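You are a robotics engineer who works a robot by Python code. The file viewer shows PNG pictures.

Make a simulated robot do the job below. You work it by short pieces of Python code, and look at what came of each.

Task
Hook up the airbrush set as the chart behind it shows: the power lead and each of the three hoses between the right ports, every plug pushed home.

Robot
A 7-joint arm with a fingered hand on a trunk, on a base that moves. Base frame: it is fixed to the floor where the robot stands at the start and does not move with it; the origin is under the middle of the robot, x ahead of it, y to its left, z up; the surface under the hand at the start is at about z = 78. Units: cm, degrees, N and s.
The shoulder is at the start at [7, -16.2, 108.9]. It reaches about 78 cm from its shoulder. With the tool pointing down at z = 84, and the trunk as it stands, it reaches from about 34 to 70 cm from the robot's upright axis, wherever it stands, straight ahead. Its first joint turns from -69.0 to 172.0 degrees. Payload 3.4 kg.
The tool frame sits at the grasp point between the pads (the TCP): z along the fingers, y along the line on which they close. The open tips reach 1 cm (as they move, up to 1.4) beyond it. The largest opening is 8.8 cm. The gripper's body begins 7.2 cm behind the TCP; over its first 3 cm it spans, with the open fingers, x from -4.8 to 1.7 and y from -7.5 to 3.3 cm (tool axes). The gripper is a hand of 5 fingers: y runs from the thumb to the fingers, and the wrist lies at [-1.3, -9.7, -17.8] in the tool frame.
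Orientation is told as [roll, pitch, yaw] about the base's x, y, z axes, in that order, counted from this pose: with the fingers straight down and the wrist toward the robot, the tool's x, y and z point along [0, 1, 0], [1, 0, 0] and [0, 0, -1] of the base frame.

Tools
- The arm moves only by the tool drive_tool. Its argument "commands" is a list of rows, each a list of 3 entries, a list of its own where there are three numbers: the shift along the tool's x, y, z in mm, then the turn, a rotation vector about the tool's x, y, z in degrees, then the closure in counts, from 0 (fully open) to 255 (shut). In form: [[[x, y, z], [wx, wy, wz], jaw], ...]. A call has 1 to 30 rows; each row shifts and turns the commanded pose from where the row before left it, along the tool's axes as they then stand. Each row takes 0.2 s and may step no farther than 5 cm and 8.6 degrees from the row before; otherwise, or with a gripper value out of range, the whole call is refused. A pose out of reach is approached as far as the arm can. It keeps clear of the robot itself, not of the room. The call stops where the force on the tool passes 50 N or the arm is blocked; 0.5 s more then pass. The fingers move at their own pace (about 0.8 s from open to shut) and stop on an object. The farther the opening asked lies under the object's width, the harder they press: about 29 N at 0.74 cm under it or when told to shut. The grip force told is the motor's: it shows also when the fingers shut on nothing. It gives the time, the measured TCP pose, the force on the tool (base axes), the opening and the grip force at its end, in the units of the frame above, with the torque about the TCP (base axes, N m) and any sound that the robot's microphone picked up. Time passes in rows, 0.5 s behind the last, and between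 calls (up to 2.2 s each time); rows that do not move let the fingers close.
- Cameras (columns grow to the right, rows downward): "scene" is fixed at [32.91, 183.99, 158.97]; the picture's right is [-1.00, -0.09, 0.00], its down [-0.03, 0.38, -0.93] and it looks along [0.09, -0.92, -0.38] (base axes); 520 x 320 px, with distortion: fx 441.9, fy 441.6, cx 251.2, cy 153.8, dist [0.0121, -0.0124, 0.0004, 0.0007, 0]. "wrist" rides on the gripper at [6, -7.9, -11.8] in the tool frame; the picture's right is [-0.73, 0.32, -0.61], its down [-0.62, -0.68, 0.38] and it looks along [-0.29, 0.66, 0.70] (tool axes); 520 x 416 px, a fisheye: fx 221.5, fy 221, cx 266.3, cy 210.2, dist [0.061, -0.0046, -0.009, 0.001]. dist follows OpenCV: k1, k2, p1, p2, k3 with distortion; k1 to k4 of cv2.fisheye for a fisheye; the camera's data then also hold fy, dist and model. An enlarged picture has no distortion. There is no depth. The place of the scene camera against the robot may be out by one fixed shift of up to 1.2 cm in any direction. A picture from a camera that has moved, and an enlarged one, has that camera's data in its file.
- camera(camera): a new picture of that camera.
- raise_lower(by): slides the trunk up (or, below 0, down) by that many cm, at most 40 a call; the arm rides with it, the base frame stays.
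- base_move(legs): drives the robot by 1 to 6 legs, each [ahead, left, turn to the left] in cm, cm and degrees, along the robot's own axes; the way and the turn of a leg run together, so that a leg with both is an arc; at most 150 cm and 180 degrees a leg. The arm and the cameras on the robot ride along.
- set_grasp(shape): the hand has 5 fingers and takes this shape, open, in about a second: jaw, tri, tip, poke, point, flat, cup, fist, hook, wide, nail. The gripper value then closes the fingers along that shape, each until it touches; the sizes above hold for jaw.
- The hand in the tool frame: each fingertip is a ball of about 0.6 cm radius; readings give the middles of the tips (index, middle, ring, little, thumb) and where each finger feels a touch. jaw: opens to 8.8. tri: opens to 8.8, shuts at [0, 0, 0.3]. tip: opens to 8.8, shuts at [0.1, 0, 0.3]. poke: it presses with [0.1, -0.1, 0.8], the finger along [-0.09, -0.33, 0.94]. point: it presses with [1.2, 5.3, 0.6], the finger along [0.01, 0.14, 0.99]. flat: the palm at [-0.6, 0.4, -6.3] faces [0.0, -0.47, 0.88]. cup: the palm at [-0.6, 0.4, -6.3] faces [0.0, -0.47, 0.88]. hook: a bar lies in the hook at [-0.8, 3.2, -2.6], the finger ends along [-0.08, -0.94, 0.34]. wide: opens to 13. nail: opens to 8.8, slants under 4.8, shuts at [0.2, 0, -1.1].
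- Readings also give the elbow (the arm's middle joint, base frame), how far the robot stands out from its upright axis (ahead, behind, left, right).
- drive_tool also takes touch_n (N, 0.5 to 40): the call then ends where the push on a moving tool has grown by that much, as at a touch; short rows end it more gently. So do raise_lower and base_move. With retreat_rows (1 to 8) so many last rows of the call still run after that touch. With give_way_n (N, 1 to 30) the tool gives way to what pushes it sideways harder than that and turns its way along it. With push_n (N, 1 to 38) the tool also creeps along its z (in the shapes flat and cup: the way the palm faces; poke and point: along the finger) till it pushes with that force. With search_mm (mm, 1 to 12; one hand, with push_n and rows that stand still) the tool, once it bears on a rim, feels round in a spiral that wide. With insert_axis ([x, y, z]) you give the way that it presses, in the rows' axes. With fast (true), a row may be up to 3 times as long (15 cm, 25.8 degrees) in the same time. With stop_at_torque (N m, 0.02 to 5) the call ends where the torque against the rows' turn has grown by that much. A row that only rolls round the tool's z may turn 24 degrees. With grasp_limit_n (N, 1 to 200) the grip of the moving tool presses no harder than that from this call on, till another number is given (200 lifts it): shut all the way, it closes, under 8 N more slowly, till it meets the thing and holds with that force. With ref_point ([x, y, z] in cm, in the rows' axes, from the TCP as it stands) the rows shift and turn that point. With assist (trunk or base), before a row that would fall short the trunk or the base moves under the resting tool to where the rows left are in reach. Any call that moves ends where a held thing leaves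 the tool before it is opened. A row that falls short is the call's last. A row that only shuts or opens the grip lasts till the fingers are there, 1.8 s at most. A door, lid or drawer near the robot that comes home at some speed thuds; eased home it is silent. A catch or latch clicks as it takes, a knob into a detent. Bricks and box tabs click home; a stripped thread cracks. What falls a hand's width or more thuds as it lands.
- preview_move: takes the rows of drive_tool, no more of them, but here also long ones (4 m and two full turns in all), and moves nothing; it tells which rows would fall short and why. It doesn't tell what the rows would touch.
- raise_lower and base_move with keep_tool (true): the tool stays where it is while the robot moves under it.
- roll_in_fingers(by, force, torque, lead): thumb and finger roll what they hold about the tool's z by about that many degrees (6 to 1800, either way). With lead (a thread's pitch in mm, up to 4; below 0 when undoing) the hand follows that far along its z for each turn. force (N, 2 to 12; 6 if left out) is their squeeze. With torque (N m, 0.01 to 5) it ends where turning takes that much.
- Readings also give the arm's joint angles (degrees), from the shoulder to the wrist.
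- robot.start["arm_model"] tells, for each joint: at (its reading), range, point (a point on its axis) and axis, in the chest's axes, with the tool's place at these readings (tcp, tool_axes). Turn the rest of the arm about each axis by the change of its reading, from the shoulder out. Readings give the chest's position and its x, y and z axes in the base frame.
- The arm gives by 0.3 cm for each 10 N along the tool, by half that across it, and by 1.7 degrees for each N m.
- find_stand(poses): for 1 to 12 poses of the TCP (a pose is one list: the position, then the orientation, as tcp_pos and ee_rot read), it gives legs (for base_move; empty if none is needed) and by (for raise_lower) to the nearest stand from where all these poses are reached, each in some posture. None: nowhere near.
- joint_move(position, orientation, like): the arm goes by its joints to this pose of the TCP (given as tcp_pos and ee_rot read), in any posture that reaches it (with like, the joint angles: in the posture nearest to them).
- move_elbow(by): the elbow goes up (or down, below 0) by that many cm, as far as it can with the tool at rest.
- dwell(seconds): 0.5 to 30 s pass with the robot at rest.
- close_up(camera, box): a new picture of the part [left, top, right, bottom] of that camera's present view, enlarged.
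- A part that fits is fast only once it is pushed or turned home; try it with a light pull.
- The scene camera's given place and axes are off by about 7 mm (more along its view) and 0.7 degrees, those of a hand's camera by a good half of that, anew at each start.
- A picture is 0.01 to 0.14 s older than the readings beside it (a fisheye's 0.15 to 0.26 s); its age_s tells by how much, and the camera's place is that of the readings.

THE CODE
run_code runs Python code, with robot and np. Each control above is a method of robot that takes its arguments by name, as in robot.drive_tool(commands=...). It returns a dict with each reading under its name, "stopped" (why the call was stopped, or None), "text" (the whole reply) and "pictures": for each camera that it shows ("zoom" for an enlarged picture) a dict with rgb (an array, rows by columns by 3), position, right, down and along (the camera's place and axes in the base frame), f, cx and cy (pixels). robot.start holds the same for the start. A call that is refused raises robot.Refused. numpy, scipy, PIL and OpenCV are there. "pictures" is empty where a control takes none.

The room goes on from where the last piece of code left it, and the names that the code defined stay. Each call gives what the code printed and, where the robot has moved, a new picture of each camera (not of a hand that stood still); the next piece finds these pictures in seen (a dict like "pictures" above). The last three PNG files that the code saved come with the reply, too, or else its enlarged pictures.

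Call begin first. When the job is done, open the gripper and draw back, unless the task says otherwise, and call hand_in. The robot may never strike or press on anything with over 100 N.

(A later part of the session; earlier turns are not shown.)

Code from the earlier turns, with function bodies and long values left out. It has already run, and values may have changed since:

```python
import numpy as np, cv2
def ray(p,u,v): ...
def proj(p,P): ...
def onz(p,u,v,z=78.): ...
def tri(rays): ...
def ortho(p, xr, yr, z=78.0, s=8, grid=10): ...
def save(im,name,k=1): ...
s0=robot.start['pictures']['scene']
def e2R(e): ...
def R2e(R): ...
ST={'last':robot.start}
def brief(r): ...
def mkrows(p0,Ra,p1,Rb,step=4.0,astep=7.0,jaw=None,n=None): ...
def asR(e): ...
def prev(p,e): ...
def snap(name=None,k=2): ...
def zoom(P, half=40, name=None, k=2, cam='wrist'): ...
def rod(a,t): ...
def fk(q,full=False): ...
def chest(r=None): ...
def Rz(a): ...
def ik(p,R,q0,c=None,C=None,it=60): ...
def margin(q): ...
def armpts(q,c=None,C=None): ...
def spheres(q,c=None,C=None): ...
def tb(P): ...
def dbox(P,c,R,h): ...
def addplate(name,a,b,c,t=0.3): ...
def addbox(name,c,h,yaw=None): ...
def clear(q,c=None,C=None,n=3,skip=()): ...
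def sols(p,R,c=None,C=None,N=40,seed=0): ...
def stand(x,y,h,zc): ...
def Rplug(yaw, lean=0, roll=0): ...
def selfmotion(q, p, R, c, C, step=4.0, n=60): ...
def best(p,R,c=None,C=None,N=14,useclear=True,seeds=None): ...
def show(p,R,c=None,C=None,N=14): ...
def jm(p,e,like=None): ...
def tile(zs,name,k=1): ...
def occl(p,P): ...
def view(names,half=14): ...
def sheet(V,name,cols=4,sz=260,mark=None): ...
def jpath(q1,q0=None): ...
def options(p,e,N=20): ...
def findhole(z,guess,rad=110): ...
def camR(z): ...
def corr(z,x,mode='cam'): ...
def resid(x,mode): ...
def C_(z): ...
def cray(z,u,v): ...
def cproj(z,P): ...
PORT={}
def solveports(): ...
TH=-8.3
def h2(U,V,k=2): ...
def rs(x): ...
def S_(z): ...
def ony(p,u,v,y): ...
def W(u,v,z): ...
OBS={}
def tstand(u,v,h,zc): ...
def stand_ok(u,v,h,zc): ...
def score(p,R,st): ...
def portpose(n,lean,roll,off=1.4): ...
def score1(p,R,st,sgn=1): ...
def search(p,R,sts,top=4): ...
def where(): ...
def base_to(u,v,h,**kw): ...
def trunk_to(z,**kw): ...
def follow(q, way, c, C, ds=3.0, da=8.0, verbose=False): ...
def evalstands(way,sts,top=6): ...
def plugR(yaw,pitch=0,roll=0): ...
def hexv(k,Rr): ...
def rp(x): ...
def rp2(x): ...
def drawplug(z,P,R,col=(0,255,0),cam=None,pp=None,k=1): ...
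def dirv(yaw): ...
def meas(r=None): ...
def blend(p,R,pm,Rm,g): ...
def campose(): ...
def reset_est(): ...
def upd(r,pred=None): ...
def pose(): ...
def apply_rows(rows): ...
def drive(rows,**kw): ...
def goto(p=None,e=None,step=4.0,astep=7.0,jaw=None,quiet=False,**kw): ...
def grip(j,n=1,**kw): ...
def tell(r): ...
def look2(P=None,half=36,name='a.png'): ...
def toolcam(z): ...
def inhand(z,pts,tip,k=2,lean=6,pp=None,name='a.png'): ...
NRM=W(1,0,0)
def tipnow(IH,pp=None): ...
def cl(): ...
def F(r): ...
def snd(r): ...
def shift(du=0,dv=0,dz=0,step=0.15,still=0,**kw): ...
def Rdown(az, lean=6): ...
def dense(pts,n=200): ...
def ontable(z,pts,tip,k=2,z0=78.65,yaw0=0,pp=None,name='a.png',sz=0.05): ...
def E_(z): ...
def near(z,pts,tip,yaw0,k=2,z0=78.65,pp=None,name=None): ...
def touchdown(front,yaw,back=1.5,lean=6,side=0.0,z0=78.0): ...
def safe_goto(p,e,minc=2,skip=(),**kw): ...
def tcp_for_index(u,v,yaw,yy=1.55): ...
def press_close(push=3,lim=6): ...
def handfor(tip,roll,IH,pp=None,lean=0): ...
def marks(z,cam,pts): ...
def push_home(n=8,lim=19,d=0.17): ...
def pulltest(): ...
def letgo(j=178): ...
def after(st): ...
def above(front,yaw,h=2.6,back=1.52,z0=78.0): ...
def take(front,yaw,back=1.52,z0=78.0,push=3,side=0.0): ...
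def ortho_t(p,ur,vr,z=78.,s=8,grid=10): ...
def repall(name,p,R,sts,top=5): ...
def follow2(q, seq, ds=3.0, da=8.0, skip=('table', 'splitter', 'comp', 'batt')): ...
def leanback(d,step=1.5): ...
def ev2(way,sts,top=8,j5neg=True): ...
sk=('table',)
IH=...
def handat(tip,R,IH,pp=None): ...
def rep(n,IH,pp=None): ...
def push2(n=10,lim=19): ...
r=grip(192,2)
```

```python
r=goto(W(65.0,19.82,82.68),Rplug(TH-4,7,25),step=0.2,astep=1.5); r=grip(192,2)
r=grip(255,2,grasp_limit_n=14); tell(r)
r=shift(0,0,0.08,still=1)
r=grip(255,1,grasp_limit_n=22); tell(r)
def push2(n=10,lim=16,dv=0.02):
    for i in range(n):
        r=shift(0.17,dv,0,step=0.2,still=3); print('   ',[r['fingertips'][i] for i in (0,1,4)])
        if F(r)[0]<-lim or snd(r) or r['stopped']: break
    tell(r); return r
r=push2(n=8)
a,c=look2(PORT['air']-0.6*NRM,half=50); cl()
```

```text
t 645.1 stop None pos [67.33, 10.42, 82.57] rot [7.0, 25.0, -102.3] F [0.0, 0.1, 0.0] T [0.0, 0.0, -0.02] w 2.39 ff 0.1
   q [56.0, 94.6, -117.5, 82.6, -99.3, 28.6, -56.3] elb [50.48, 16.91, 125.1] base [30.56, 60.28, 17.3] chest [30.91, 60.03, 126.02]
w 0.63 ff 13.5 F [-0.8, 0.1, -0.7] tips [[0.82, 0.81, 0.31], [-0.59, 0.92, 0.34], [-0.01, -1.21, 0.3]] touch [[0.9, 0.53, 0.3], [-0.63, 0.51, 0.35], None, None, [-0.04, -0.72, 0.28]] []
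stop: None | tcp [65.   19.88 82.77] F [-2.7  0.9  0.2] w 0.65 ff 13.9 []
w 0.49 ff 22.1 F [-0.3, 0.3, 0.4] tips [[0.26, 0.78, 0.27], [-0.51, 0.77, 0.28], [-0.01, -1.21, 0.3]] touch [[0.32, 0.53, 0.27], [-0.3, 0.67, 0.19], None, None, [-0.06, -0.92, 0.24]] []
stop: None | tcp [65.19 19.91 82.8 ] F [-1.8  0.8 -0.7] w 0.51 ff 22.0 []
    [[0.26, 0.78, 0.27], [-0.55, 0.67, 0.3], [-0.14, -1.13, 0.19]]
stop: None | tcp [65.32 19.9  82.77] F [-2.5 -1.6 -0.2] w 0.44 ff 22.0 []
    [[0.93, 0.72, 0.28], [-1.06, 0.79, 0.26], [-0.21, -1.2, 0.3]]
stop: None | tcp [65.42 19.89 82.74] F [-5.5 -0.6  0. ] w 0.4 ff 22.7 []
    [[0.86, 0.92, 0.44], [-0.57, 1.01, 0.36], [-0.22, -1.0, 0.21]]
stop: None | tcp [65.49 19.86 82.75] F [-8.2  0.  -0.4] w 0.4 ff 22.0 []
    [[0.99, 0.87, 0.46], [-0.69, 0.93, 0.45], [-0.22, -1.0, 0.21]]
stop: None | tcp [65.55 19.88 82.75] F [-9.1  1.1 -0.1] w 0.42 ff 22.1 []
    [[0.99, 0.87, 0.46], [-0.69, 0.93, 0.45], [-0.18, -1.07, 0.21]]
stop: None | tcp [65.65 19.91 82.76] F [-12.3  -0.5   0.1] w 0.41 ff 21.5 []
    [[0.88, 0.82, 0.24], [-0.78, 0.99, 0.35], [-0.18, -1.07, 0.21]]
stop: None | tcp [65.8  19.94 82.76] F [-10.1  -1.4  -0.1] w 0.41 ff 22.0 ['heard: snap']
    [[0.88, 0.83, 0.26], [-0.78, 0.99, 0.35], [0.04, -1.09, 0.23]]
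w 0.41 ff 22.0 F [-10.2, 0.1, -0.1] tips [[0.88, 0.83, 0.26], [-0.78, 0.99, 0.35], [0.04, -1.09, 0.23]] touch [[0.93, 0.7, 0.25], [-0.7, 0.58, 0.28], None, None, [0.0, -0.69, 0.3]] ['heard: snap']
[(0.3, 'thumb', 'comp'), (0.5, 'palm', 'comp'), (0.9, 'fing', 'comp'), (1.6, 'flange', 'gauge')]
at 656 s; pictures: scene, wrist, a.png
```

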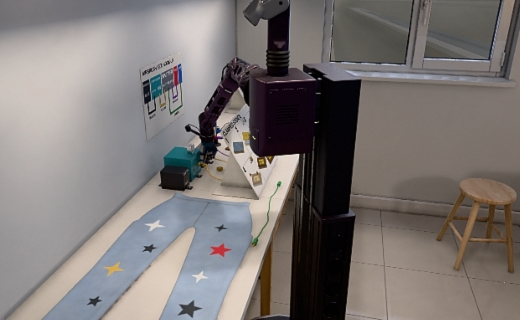

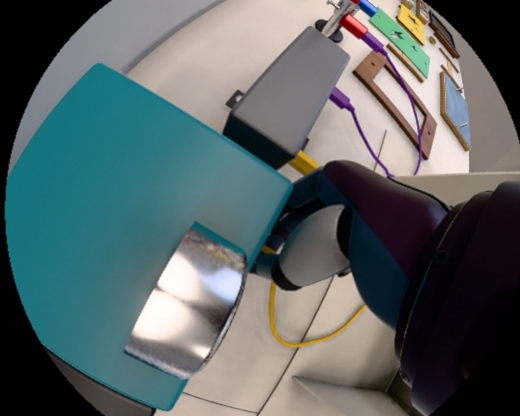

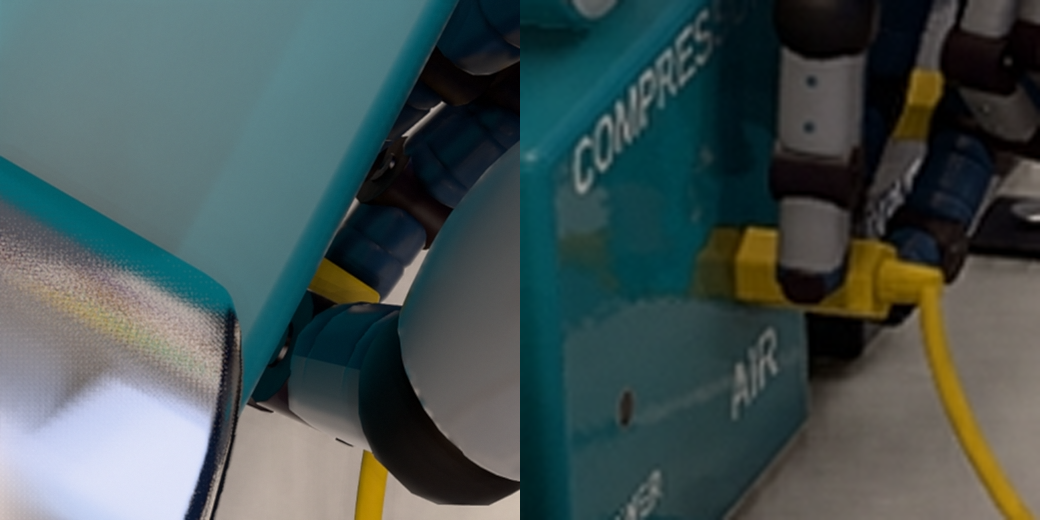

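```python
ok=pulltest()
r=letgo(184)
r=shift(-1.2,0,0.5,step=0.4,touch_n=5); cl()
r=trunk_to(ST['last']['chest position'][2]+15,touch_n=6); cl()
z1=zoom(tuple(proj(S_(s0),W(60,22,82))),half=50,cam='scene',name='b.png')
w=snap('w.png')
```

```text
stop: None | tcp [65.7  19.96 82.8 ] F [-7.2 -0.4 -1.3] w 0.48 ff 15.4 []
stop: None | tcp [65.6  19.97 82.82] F [-6.5 -0.5 -0.8] w 0.54 ff 16.0 []
stop: None | tcp [65.53 19.98 82.82] F [-3.  -2.3  1. ] w 0.47 ff 15.8 []
stop: None | tcp [65.46 20.01 82.83] F [ 0.1 -3.8 -0.4] w 0.48 ff 16.2 []
stop: None | tcp [65.41 20.03 82.82] F [ 2.4 -3.2  1.3] w 0.5 ff 16.3 []
stop: None | tcp [65.32 20.04 82.8 ] F [ 2.3 -2.6  0.9] w 0.44 ff 15.7 []
stop: None | tcp [65.25 20.04 82.79] F [ 4.8 -2.2  0.8] w 0.44 ff 15.8 []
holds
stop: None | tcp [65.38 20.04 82.77] F [ 1.3 -2.5  0. ] w 0.44 ff 16.5 []
w 2.62 ff 0.1 F [0.2, -1.6, -0.1] tips [[0.71, 1.69, 0.26], [-0.7, 1.89, 0.26], [-0.01, -2.03, 0.13]] touch None []
stop: None | tcp [64.89 20.06 82.77] F [ 0.5 -0.1  0.4] w 2.62 ff 0.1 []
t 667.6 stop None pos [67.02, 10.15, 85.61] rot [6.9, 24.9, -102.2] F [0.1, 0.2, -0.8] T [0.04, -0.01, -0.03] w 2.62 ff 0.0
   q [56.5, 99.9, -112.7, 86.9, -99.9, 33.6, -58.9] elb [48.29, 16.4, 126.57] base [30.56, 60.28, 17.3] chest [30.94, 59.88, 126.05]
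stop: None | tcp [63.54 19.55 86.14] F [0.9 0.6 1. ] w 2.62 ff 0.2 []
[(3.2, 'fing', 'comp'), (3.5, 'fore', 'sign'), (3.6, 'thumb', 'comp'), (3.8, 'palm', 'comp')]
t 678.7 stop None pos [65.92, 10.22, 101.17] rot [6.9, 24.9, -102.2] F [-0.9, 0.0, -0.1] T [-0.04, 0.03, 0.02] w 2.62 ff 0.0
   q [60.7, 102.8, -115.4, 89.9, -102.4, 35.0, -58.2] elb [47.07, 16.3, 142.38] base [30.56, 60.28, 17.3] chest [30.99, 59.95, 140.9]
[(6.7, 'palm', 'sign'), (7.2, 'fing', 'sign'), (8.8, 'flange', 'sign'), (10.1, 'thumb', 'sign')]
at 679 s; pictures: scene, wrist, b.png, w.png
```

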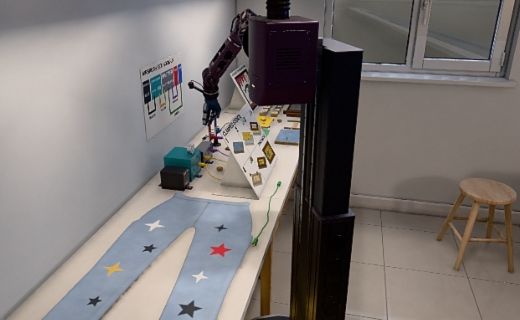

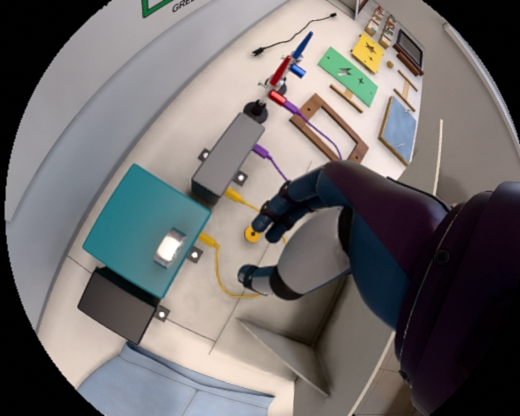

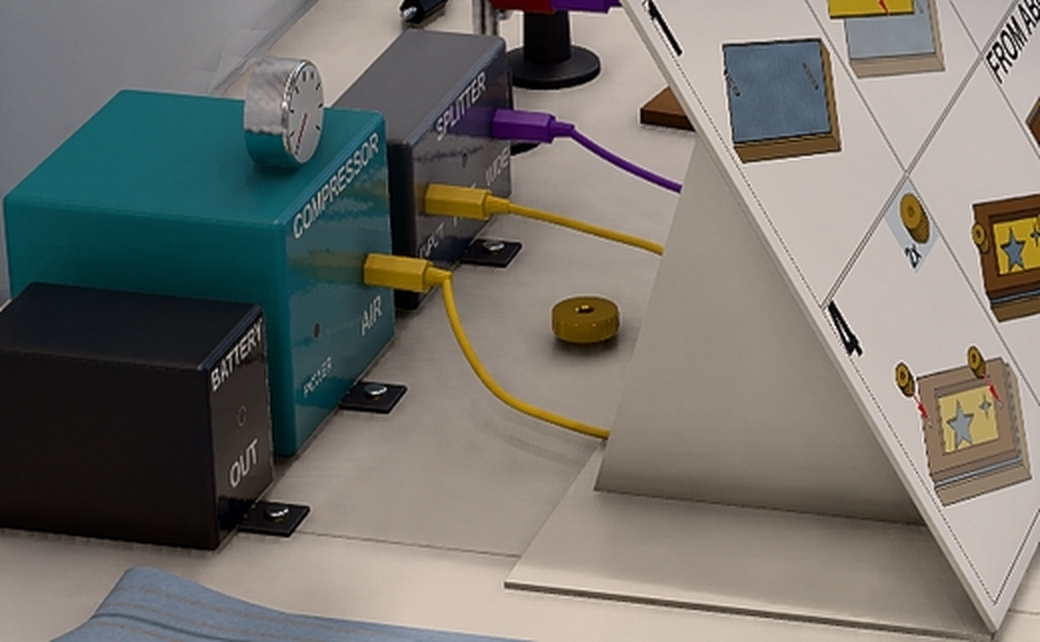

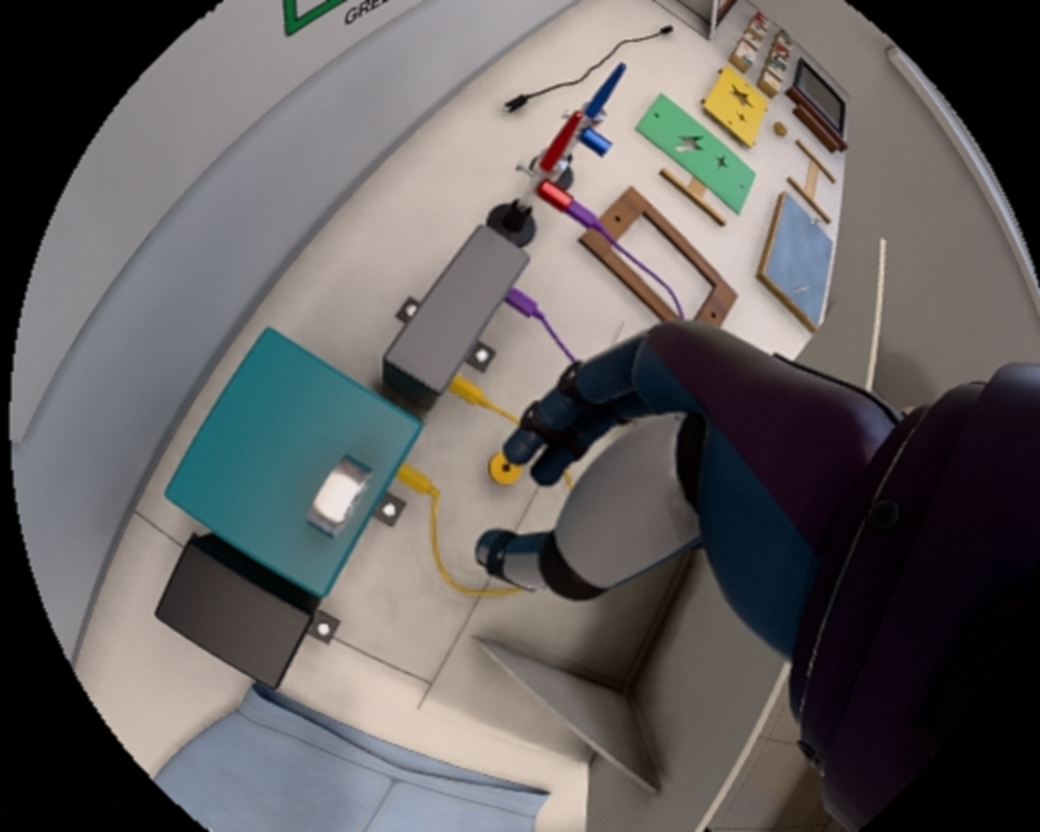

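```python
r=trunk_to(144.4)
r=safe_goto(W(62,20,116),Rplug(TH,15,25),step=3); cl()
r=base_to(-2,64,25); r=base_to(-3,0,25); r=base_to(2,-30,10); cl(); print(tb(pose()[0]))
w=snap('w.png')
```

```text
t 679.9 stop None pos [65.88, 10.1, 104.71] rot [6.9, 24.9, -102.2] F [0.4, -0.5, -0.1] T [-0.02, 0.03, 0.01] w 2.62 ff 0.0
   q [58.9, 102.9, -113.9, 90.2, -102.3, 34.7, -58.0] elb [46.99, 16.35, 145.22] base [30.56, 60.28, 17.3] chest [30.96, 59.92, 144.36]
t 681.6 stop None pos [64.3, 11.15, 116.06] rot [14.8, 25.1, -98.7] F [-0.8, 0.1, 0.5] T [0.0, -0.03, -0.02] w 2.66 ff 0.1
   q [57.2, 123.0, -98.3, 109.3, -104.7, 42.3, -59.3] elb [38.21, 17.04, 151.82] base [30.56, 60.28, 17.3] chest [30.91, 59.88, 144.28]
[(14.1, 'fing', 'sign'), (15.6, 'palm', 'sign'), (17.2, 'cam', 'wall'), (17.8, 'thumb', 'sign')]
t 684.0 stop None pos [41.05, 14.48, 115.82] rot [14.8, 25.1, -98.6] F [0.1, 0.4, -0.6] T [0.0, 0.02, 0.0] w 2.66 ff 0.2
   q [57.2, 122.9, -98.2, 109.1, -104.7, 42.4, -59.4] elb [15.26, 20.45, 151.71] base [7.32, 63.45, 17.3] chest [7.47, 63.18, 144.29]
   stand [ -1.9  63.8  25.6 144.3]
t 688.4 stop None pos [29.4, -48.23, 115.91] rot [14.7, 25.1, -98.7] F [0.7, -0.6, 0.5] T [-0.01, 0.01, -0.01] w 2.66 ff 0.1
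   q [57.2, 122.9, -98.2, 109.2, -104.7, 42.4, -59.3] elb [3.63, -42.45, 151.85] base [-3.62, 1.2, 16.9] chest [-3.91, 0.44, 144.21]
   stand [ -3.8   0.7  25.2 144.2]
t 691.9 stop None pos [16.79, -86.58, 115.83] rot [14.7, 25.1, -113.9] F [0.8, 0.8, -0.6] T [0.02, 0.01, 0.03] w 2.66 ff 0.0
   q [57.2, 122.9, -98.2, 109.1, -104.7, 42.4, -59.3] elb [-6.63, -74.03, 151.61] base [-2.58, -30.53, 1.7] chest [-2.62, -30.93, 144.33]
   stand [  1.9 -30.6  10.  144.3]
[(13.7, 'palm', 'farwall'), (15.4, 'fing', 'farwall'), (16.8, 'flange', 'farwall'), (18.1, 'cam', 'farwall')]
[ 29.03011687 -83.42150895 115.92793625]
at 692 s; pictures: scene, wrist, w.png
```

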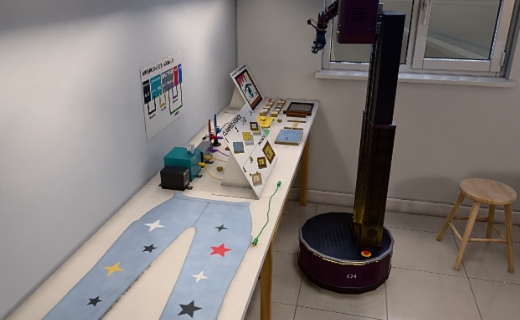

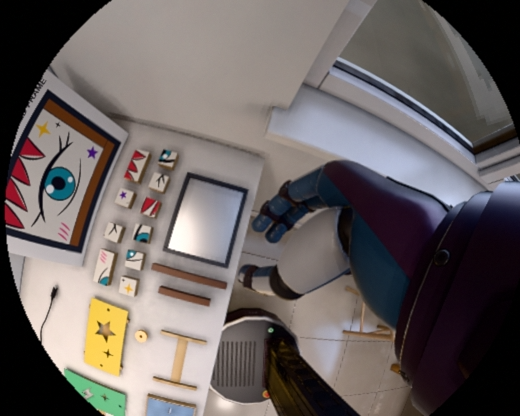

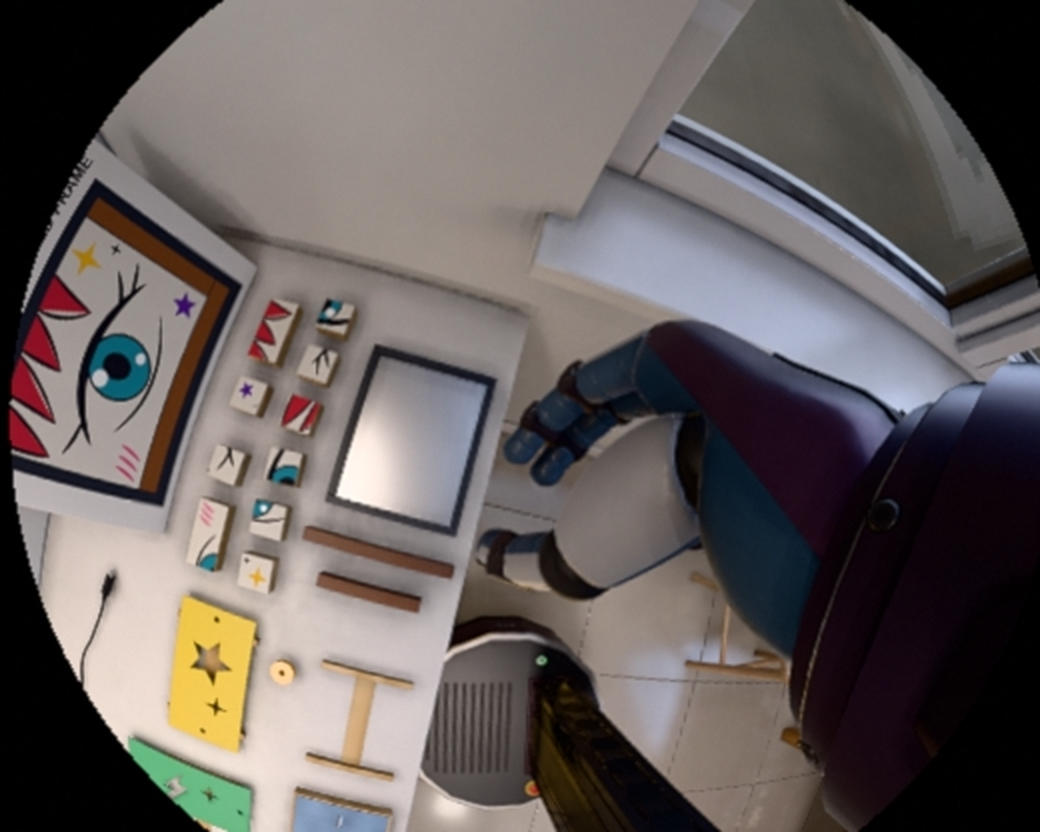

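```python
r=safe_goto(W(55,-58,108),Rplug(TH,10,22),step=3.5); cl()
r=base_to(14,-30,10); cl(); print(tb(pose()[0]))
r=safe_goto(W(64,-56,98),Rplug(TH,5,20),step=3); cl()
w=snap('w.png')
zb=zoom(W(71.3,-60,78.6),half=30,name='a.png')
```

```text
t 695.2 stop None pos [45.86, -65.17, 107.83] rot [9.9, 22.1, -98.3] F [-0.1, -0.1, 0.5] T [0.01, -0.03, 0.04] w 2.66 ff 0.1
   q [63.6, 64.5, -87.2, 93.0, -120.3, 74.4, -39.3] elb [19.87, -72.5, 137.52] base [-2.58, -30.53, 1.8] chest [-2.6, -30.55, 144.23]
[(23.2, 'cam', 'wall'), (26.0, 'fing', 'eye'), (26.4, 'palm', 'eye'), (28.0, 'thumb', 'eye')]
t 697.2 stop None pos [57.88, -66.21, 107.87] rot [9.7, 22.1, -98.1] F [-0.2, 1.1, -0.1] T [0.0, -0.01, 0.02] w 2.66 ff 0.0
   q [63.6, 64.5, -87.2, 92.9, -120.3, 74.5, -39.3] elb [31.92, -73.52, 137.32] base [9.11, -30.96, 1.9] chest [9.44, -31.76, 144.18]
   stand [ 13.5 -29.3  10.2 144.2]
[(11.0, 'cam', 'wall'), (16.9, 'fing', 'eye'), (17.3, 'palm', 'eye'), (17.5, 'flange', 'wall')]
[ 66.773668   -57.29761416 107.86190799]
t 698.4 stop None pos [55.36, -64.57, 98.12] rot [4.9, 20.2, -98.5] F [0.5, 0.2, 0.4] T [-0.01, -0.03, 0.04] w 2.66 ff 0.1
   q [54.2, 55.9, -90.8, 83.0, -124.7, 67.6, -37.2] elb [33.56, -70.86, 132.66] base [9.11, -30.96, 1.9] chest [9.52, -31.86, 144.19]
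[(12.7, 'cam', 'wall'), (15.3, 'palm', 'eye'), (15.5, 'fing', 'eye'), (18.6, 'thumb', 'eye')]
at 698 s; pictures: scene, wrist, w.png, a.png
```

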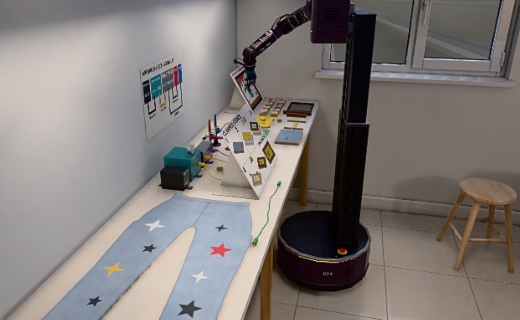

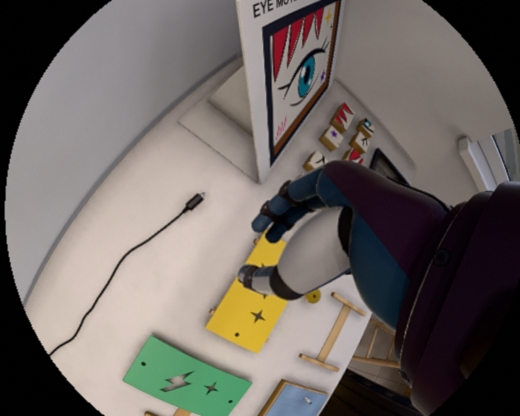

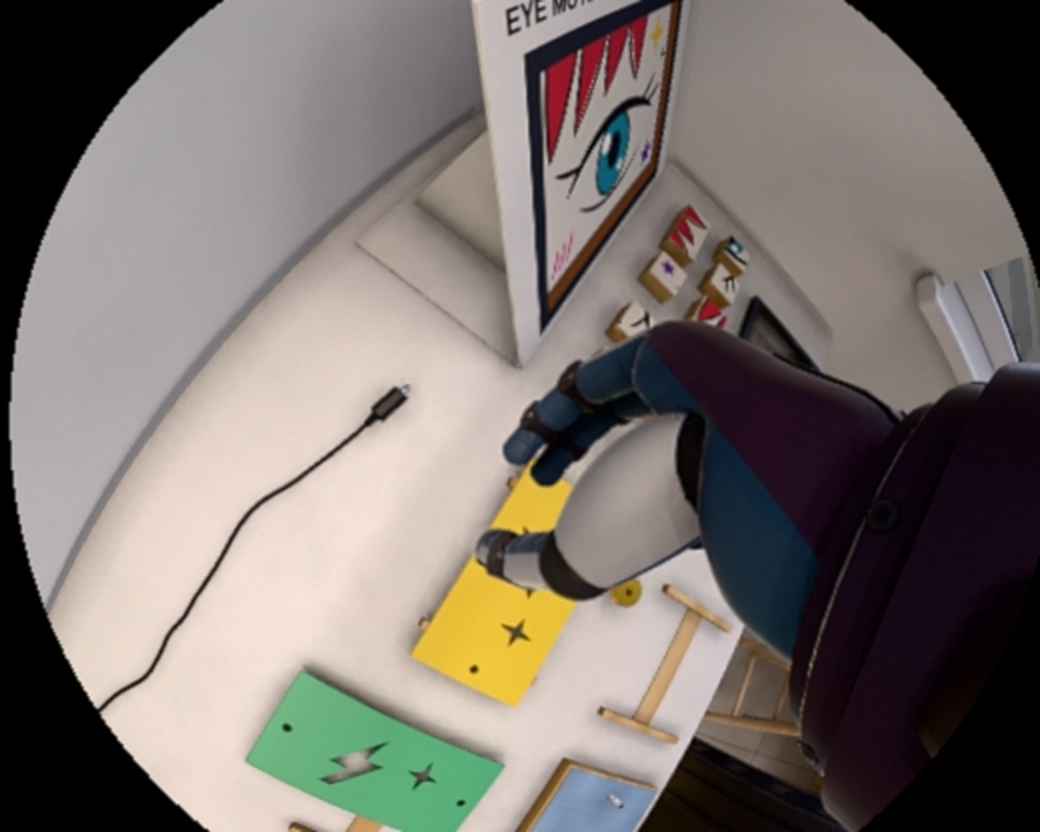

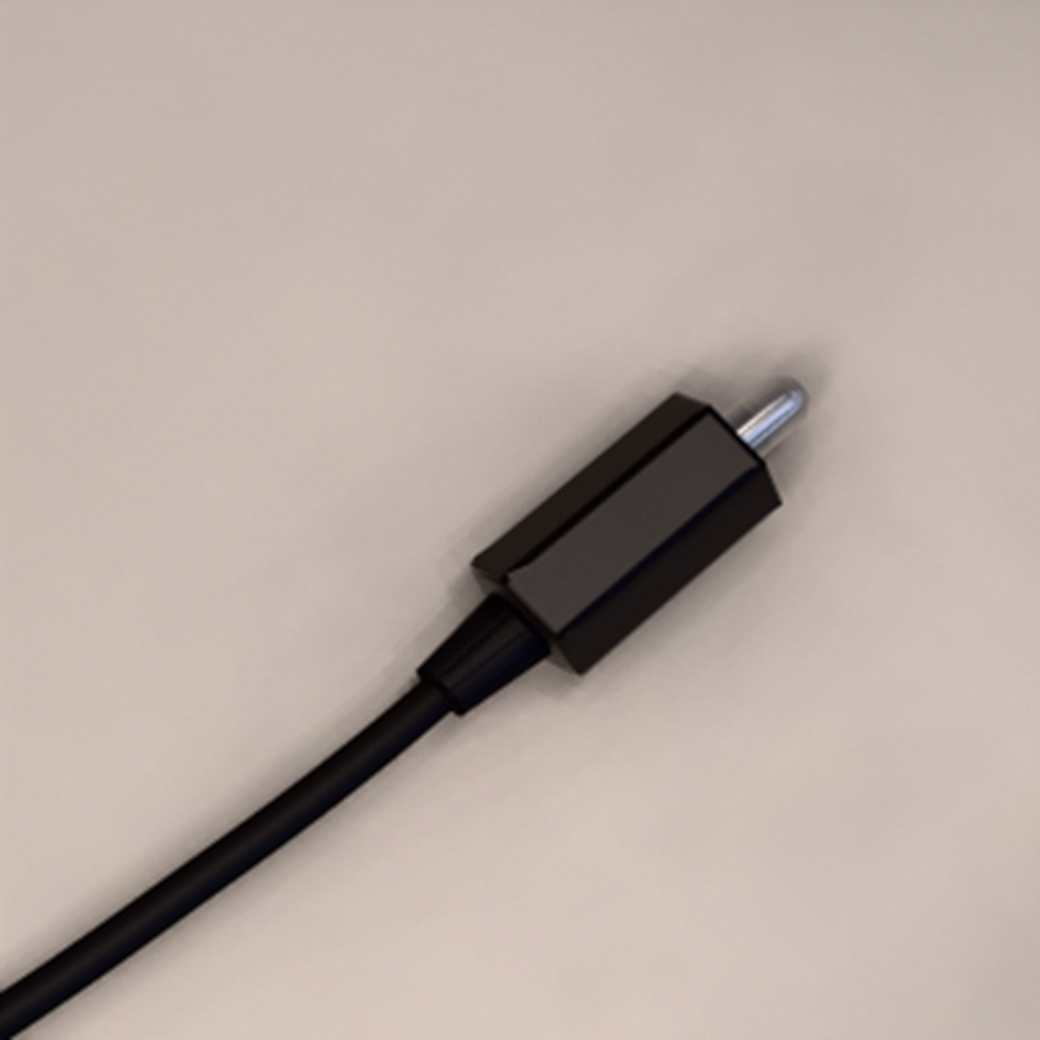

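```python
pts=[(0,0,(678,392)),(0,1,(472,563)),(1,0,(711,405)),(1,1,(503,580)),(2,0,(767,462)),(2,1,(556,638)),(3,0,(782,503)),(3,1,(581,675))]
front,yaw=near(zb,pts,None,TH-100,z0=78.72,name='a.png')
tip=onz(E_(zb),*h2(802,386,2),78.72); print(np.linalg.norm(tip-front), 'yaw table',yaw-TH)
G=front-1.55*dirv(yaw); G[2]=79.0
print(OBS['wall'],tb(OBS['wall'][0]))
for dy,roll in [(0,0),(15,0),(20,5),(-15,0),(-20,5),(-20,0),(25,6)]:
    R=Rplug(yaw+dy,0,roll)
    out=[]
    for v,r_,n in [([-1.3,-9.7,-17.8],4.5,'wrist'),([6.5,-8.7,-12.6],2.8,'cam')]:
        P=G+R@np.array(v); out.append((n,np.round(tb(P),1),round(dbox(P,*OBS['wall'])-r_,1),round(dbox(P,*OBS['eye'])-r_,1)))
    print(dy,roll,out)
```

```text
front [ 60.67 -70.93  78.73] table [ 70.28 -61.43  78.73] in tool [ 4.8  11.75 16.73] yaw,pitch,roll [-109.7    2.1    0.8] res [-0.5 -0.2 -0.2 -0.8 -0.4  0.4 -0.3 -0.5 -0.9  0.6  1.  -0.3  0.6  0.5
  0.6  0.2  0.2  0.7  0. ]
0.9476210335612155 yaw table -101.44526030421308
(array([ 94.00494996, -13.7138391 , 120.        ]), array([[ 0.98952579,  0.1443562 ,  0.        ],
       [-0.1443562 ,  0.98952579, -0.        ],
       [-0.        ,  0.        ,  1.        ]]), array([ 10., 200., 100.])) [ 9.50000000e+01 -5.38436125e-16  1.20000000e+02]
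0 0 [('wrist', array([ 80.3, -60.6,  96.8]), np.float64(0.2), np.float64(6.3)), ('cam', array([ 77.8, -68. ,  91.6]), np.float64(4.4), np.float64(2.5))]
15 0 [('wrist', array([ 80.2, -58. ,  96.8]), np.float64(0.3), np.float64(8.6)), ('cam', array([ 79.7, -65.9,  91.6]), np.float64(2.5), np.float64(5.0))]
20 5 [('wrist', array([ 78.4, -57.4,  97.6]), np.float64(2.1), np.float64(8.7)), ('cam', array([ 79. , -65.2,  92.3]), np.float64(3.2), np.float64(4.7))]
-15 0 [('wrist', array([ 79.8, -63.1,  96.8]), np.float64(0.7), np.float64(3.8)), ('cam', array([ 75.5, -69.6,  91.6]), np.float64(6.7), np.float64(-0.0))]
-20 5 [('wrist', array([ 78.2, -63. ,  97.6]), np.float64(2.3), np.float64(3.2)), ('cam', array([ 73.6, -69.4,  92.3]), np.float64(8.6), np.float64(-1.5))]
-20 0 [('wrist', array([ 79.5, -63.9,  96.8]), np.float64(1.0), np.float64(3.0)), ('cam', array([ 74.6, -70. ,  91.6]), np.float64(7.6), np.float64(-0.8))]
25 6 [('wrist', array([ 77.8, -56.8,  97.7]), np.float64(2.7), np.float64(9.2)), ('cam', array([ 79.2, -64.5,  92.4]), np.float64(3.0), np.float64(5.3))]
at 698 s; pictures: a.png
```

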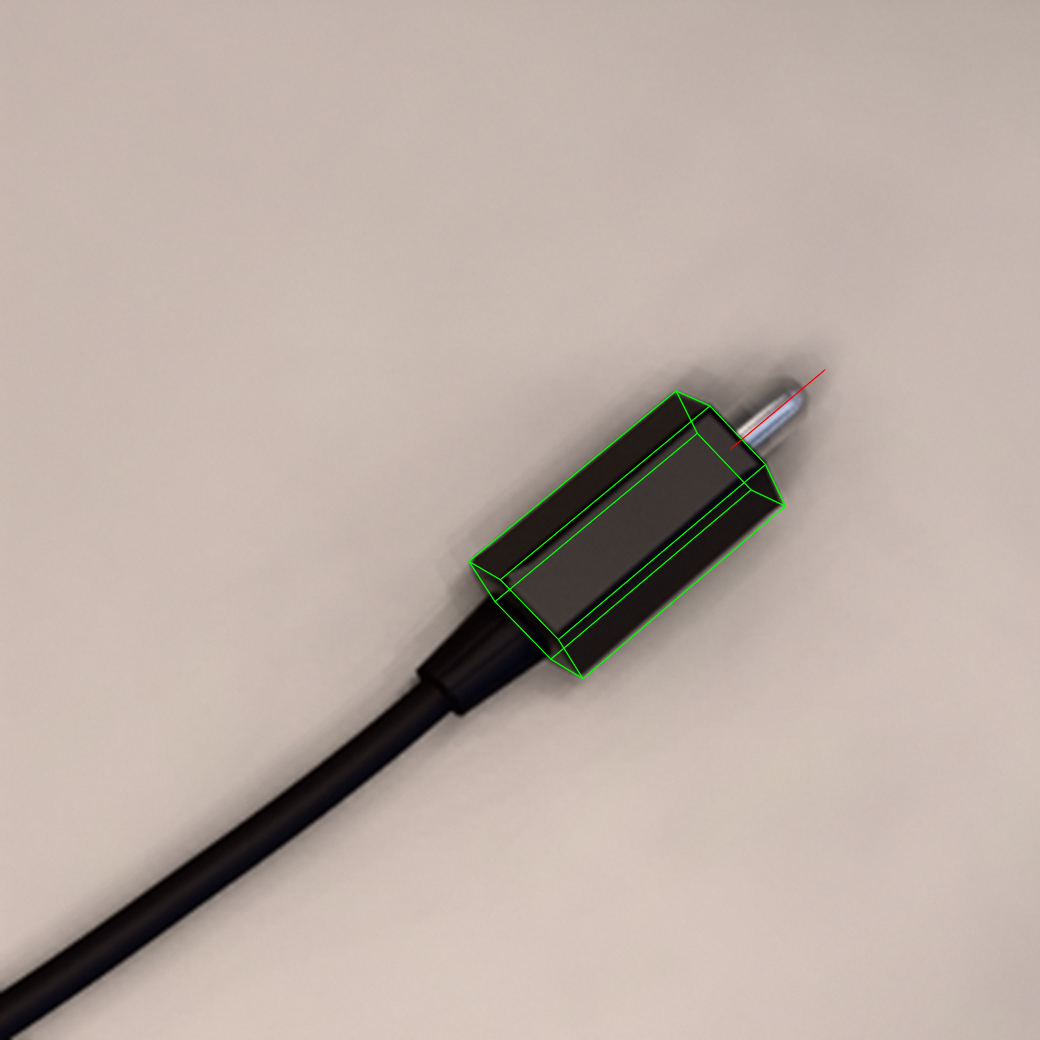

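```python
PB=0.95
Rg=Rplug(yaw+6,0,7)
q0=np.array(ST['last']['joint angles'],float); p0,R0_=pose()
res=[]
for st in [(u,v,h,zc) for u in (13.5,18,23) for v in (-22,-30,-38,-46) for h in (10,25,40) for zc in (134,144)]:
    if not stand_ok(*st): continue
    c,C=tstand(*st)
    q,ok=ik(W(64,-55,92),Rplug(TH-40,0,20),q0,c,C)
    if not ok: continue
    way=[(W(64,-55,92),Rplug(TH-40,0,20)),(W(66,-57,87),Rplug(yaw+6,0,12)),(G+[0,0,2],Rg),(G,Rg),(W(66,-57,87),Rplug(yaw+6,0,15))]
    w,wc,qe=follow(q,way[:4],c,C); res.append((w,st,wc,qe))
res.sort(key=lambda x:-x[0][0])
for w,st,wc,qe in res[:12]: print(st,round(w[0]),w[1],wc,np.round(qe).astype(int))
```

```text
(23, -38, 25, 134) 5 0 (1.4, 'cam', 'eye') [  51   42 -118   33  -47   67    7]
(23, -46, 25, 134) 1 0 (1.4, 'cam', 'eye') [  54   37 -116   41  -53   65   20]
(13.5, -22, 10, 134) -1 0 (99,) [  60   31 -114    7  -60   81  -18]
(13.5, -22, 10, 144) -1 0 (99,) [ 50  29 -88  11 -92  67 -40]
(13.5, -22, 25, 134) -1 0 (99,) [  52   48 -116   11  -45   80  -14]
(13.5, -22, 25, 144) -1 0 (99,) [ 41  43 -94  11 -69  65 -37]
(13.5, -22, 40, 134) -1 0 (99,) [  32   61 -108   11  -30   78  -20]
(13.5, -22, 40, 144) -1 0 (99,) [ 24  59 -96  22 -45  60 -33]
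(13.5, -30, 10, 134) -1 1 (5.4, 'cam', 'eye') [  63   29 -123   22  -51   76    1]
(13.5, -30, 10, 144) -1 0 (99,) [  53   28 -102   23  -80   69  -12]
(13.5, -30, 25, 134) -1 1 (5.4, 'cam', 'eye') [  52   38 -116    6  -44   81   -9]
(13.5, -30, 25, 144) -1 0 (99,) [  44   35 -104    7  -58   70  -19]
at 698 s; pictures: none, as the robot has not moved
```

```python
def search(way,sts,seeds,top=10):
    res=[]
    for st in sts:
        if not stand_ok(*st): continue
        c,C=tstand(*st)
        for s in seeds:
            q,ok=ik(*way[0],np.array(s,float),c,C)
            if ok: break
        if not ok: continue
        q=max(selfmotion(q,*way[0],c,C,step=3,n=10),key=margin)
        w,wc,qe=follow(q,way,c,C); res.append((w,st,wc,q,qe))
    res.sort(key=lambda x:-x[0][0])
    for w,st,wc,q,qe in res[:top]: print(st,round(w[0]),w[1],wc,np.round(q).astype(int),np.round(qe).astype(int))
    return res
way=[(G,Rg),(G+[0,0,2],Rg),(W(67,-57,85),Rplug(yaw+10,0,15))]
sts=[(u,v,h,zc) for u in (15,19,23) for v in (-32,-42,-52,-62) for h in (20,40,60) for zc in (128,136)]
res=search(way,sts,[[51,42,-118,33,-47,67,7],[40,60,-100,40,-60,60,10]])
```

```text
(19, -62, 40, 128) 17 0 (1.4, 'cam', 'eye') [  68   41 -128   51  -40   63   33] [  75   53 -116   85  -72   58   63]
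(19, -52, 40, 128) 17 0 (1.4, 'cam', 'eye') [  65   54 -125   57  -45   62   26] [  70   68 -114   91  -76   59   56]
(15, -52, 60, 128) 16 0 (1.4, 'cam', 'eye') [  49   68 -127   43  -20   65    7] [  48   88 -101   85  -62   52   39]
(15, -62, 60, 128) 16 0 (1.4, 'cam', 'eye') [  58   60 -127   44  -26   65   19] [  61   78 -105   83  -67   57   53]
(19, -42, 40, 128) 16 0 (1.4, 'cam', 'eye') [  61   62 -128   52  -39   63   12] [  61   81 -107   90  -76   59   42]
(23, -52, 20, 128) 15 0 (1.4, 'cam', 'eye') [  70   32 -128   57  -51   63   34] [  78   42 -121   90  -76   59   61]
(23, -62, 20, 128) 14 0 (1.4, 'cam', 'eye') [  70   17 -129   46  -44   66   38] [  78   26 -121   80  -71   59   66]
(23, -42, 20, 128) 14 0 (1.4, 'cam', 'eye') [  69   43 -128   57  -52   64   23] [  77   57 -121   93  -79   61   50]
(23, -32, 20, 128) 12 0 (1.4, 'cam', 'eye') [  66   49 -131   47  -46   68    7] [  72   69 -117   88  -80   64   35]
(19, -32, 40, 128) 10 0 (1.4, 'cam', 'eye') [  49   61 -133   31  -22   71  -10] [  58   88 -111   82  -68   57   22]
at 698 s; pictures: none, as the robot has not moved
```

```python
Rg=Rplug(yaw+13,0,7)
q0=np.array(ST['last']['joint angles'],float); p0,R0_=pose(); sA=where()
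h1=(W(66,-54,95),Rplug(TH-40,5,25)); sB=(19,-48,40,144); sC=(19,-48,40,129)
h2_=(W(68,-57,86),Rplug(yaw+13,0,18))
seq=[(p0,R0_,sA),(*h1,sA),(*h1,(19,-40,30,144)),(*h1,sB),(*h1,(19,-48,40,138)),(*h2_,(19,-48,40,138)),(*h2_,sC),(G+[0,0,2],Rg,sC),(G,Rg,sC)]
follow2(q0,seq,skip=('table',))
```

```text
0 [  66   44 -114   65  -98   56   -8] 17 (10.6, 'cam', 'wall')
   1 [  58   64 -110   95 -114   56   26] 24 (10.6, 'cam', 'wall')
   2 [  59   64 -113   97 -113   55   37] 25 (10.6, 'cam', 'wall')
   3 [  69   71 -116  108 -111   63   38] 18 (10.6, 'cam', 'wall')
   4 [  52   62 -106   74  -76   50   41] 21 (5.2, 'cam', 'eye')
   5 [  67   74 -110   92  -81   59   50] 22 (5.2, 'cam', 'eye')
   6 [  63   60 -119   60  -54   65   21] 16 (2.4, 'cam', 'eye')
   7 [  59   57 -118   54  -51   65   18] 16 (2.5, 'fore', 'wall')
at 698 s; pictures: none, as the robot has not moved
```

```python
r=safe_goto(*h1,step=2.5,astep=5); cl()
r=base_to(18.5,-40,30,keep_tool=True); cl()
r=base_to(18.8,-48,40,keep_tool=True); cl()
r=trunk_to(138,keep_tool=True)
r=safe_goto(*h2_,step=2.0,astep=5); cl()
r=trunk_to(129,keep_tool=True); cl()
r=grip(180,1)
r=safe_goto(G+[0,0,4],Rplug(yaw+13,0,10),step=1.0,astep=3,skip=sk); cl()
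r=goto(G+[0,0,1.8],Rg,step=0.4,astep=1.5,touch_n=4); cl()
zb=zoom(front-0.6*dirv(yaw),half=44,name='a.png')
```

```text
t 700.8 stop None pos [57.81, -62.91, 95.02] rot [5.0, 25.2, -138.5] F [0.0, 0.2, 0.2] T [-0.01, 0.02, 0.03] w 2.66 ff 0.0
   q [50.1, 45.6, -83.2, 66.4, -115.7, 69.8, -9.7] elb [35.97, -67.06, 129.32] base [9.11, -30.96, 1.9] chest [9.52, -31.85, 144.19]
[(10.3, 'cam', 'wall'), (15.3, 'cam', 'eye'), (15.5, 'fore', 'wall'), (15.5, 'wrist', 'wall')]
t 706.9 stop None pos [57.72, -62.74, 94.9] rot [5.2, 25.0, -137.9] F [-0.1, 0.4, 0.6] T [0.02, 0.0, -0.01] w 2.66 ff 0.2
   q [39.2, 63.9, -84.1, 94.5, -119.2, 65.9, 21.6] elb [45.05, -75.88, 131.81] base [12.66, -42.6, 21.9] chest [12.93, -42.9, 144.13]
   stand [ 18.7 -40.3  30.2 144.1]
[(10.5, 'cam', 'wall'), (15.7, 'cam', 'eye'), (15.7, 'fore', 'wall'), (15.8, 'wrist', 'wall')]
t 710.6 stop None pos [57.84, -62.7, 94.93] rot [5.1, 25.0, -138.0] F [0.0, 0.7, -0.2] T [-0.01, 0.02, 0.0] w 2.66 ff 0.1
   q [36.2, 64.9, -81.9, 97.0, -118.5, 66.1, 31.9] elb [48.38, -77.93, 131.59] base [11.8, -50.32, 31.7] chest [11.89, -50.45, 144.19]
   stand [ 18.9 -48.1  40.  144.2]
[(10.5, 'cam', 'wall'), (15.6, 'cam', 'eye'), (15.7, 'fore', 'wall'), (15.7, 'wrist', 'wall')]
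t 712.2 stop None pos [57.87, -62.78, 94.92] rot [5.2, 25.0, -138.0] F [0.1, -0.3, -0.4] T [-0.03, 0.03, 0.03] w 2.66 ff 0.1
   q [40.4, 71.8, -79.5, 108.1, -115.2, 73.0, 33.5] elb [48.19, -80.12, 129.35] base [11.8, -50.32, 31.7] chest [11.8, -50.38, 138.09]
t 714.7 stop None pos [59.18, -66.09, 86.03] rot [0.1, 17.8, 173.2] F [0.6, -1.1, -0.4] T [-0.01, 0.0, 0.01] w 2.66 ff 0.0
   q [31.8, 61.3, -73.9, 73.8, -90.7, 61.5, 43.7] elb [47.7, -77.09, 123.86] base [11.8, -50.32, 31.7] chest [11.82, -50.37, 138.1]
[(5.5, 'cam', 'eye'), (8.8, 'fore', 'wall'), (8.8, 'wrist', 'wall'), (9.7, 'cam', 'wall')]
t 716.7 stop None pos [59.17, -66.06, 86.07] rot [0.1, 18.0, 173.3] F [0.2, -0.8, 0.2] T [-0.01, 0.03, 0.01] w 2.66 ff 0.0
   q [38.2, 73.8, -72.9, 93.0, -89.4, 68.9, 52.4] elb [48.03, -80.83, 120.58] base [11.8, -50.31, 31.7] chest [11.83, -50.35, 128.86]
[(5.6, 'cam', 'eye'), (8.8, 'fore', 'wall'), (8.8, 'wrist', 'wall'), (9.7, 'cam', 'wall')]
Traceback (most recent call last):
  File "code166", line 8, in <module>
    r=safe_goto(G+[0,0,4],Rplug(yaw+13,0,10),step=1.0,astep=3,skip=sk); cl()
  File "code79", line 12, in safe_goto
    raise RuntimeError('NOT MOVED %s %s %s'%(np.round(tb(p),1),worst,t))
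RuntimeError: NOT MOVED [ 70.6 -59.9  83. ] (1.7, 'cam', 'eye') every row is in reach
at 717 s; pictures: scene, wrist
```

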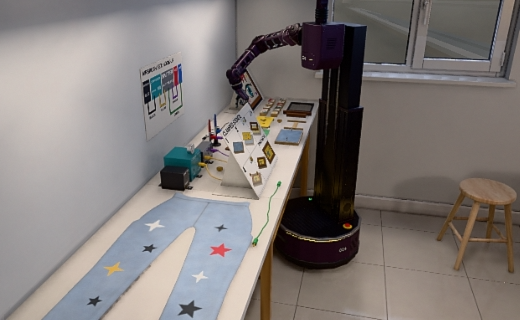

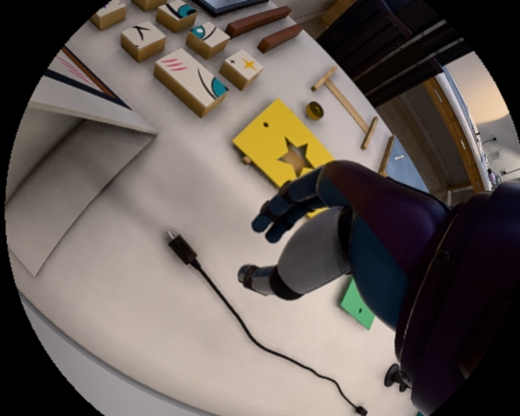

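```python
w=snap()
print([np.round(tb(onz(E_(w),u,v,78.2)),1) for u,v in [(157,133),(38,276)]]); print(tb(OBS['eye'][0]),np.round(Rz(-TH)@OBS['eye'][1],2).tolist(),OBS['eye'][2])
r=safe_goto(G+W(0,2.0,3.5),Rplug(yaw+15,0,10),step=1.0,astep=3,skip=sk); cl()
Rg=Rplug(yaw+15,0,7)
r=goto(G+[0,0,1.8],Rg,step=0.4,astep=1.5,touch_n=4); cl()
zb=zoom(front-0.6*dirv(yaw),half=44,name='a.png')
z1=zoom(tuple(proj(S_(s0),W(76,-60,92))),half=43,cam='scene',name='b.png')
```

```text
[array([ 63.6, -69.9,  78.2]), array([ 81.6, -69.5,  78.2])]
[ 71.17849884 -86.10710103  90.        ] [[0.0, 0.49, -0.87], [-1.0, 0.0, -0.0], [0.0, 0.87, 0.49]] [15.66245511 13.80442327  0.3       ]
t 718.5 stop None pos [61.63, -67.35, 82.39] rot [-0.3, 10.0, 175.3] F [0.2, 0.9, -0.3] T [0.05, 0.01, -0.01] w 2.69 ff 0.2
   q [41.9, 63.9, -76.9, 69.1, -80.8, 75.5, 34.1] elb [49.88, -76.91, 117.34] base [11.8, -50.31, 31.7] chest [11.84, -50.33, 128.89]
[(3.6, 'fore', 'wall'), (3.6, 'wrist', 'wall'), (4.2, 'cam', 'eye'), (4.9, 'cam', 'wall')]
t 720.3 stop None pos [61.44, -69.38, 80.81] rot [-0.1, 7.0, 175.1] F [1.0, -0.3, -0.7] T [0.0, 0.03, 0.02] w 2.69 ff 0.1
   q [44.3, 61.5, -83.8, 59.8, -74.6, 75.6, 26.0] elb [50.0, -76.05, 116.64] base [11.8, -50.32, 31.7] chest [11.85, -50.34, 128.86]
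[(2.5, 'fore', 'wall'), (2.5, 'wrist', 'wall'), (3.2, 'cam', 'eye'), (4.0, 'cam', 'wall')]
at 720 s; pictures: scene, wrist, a.png, b.png
```

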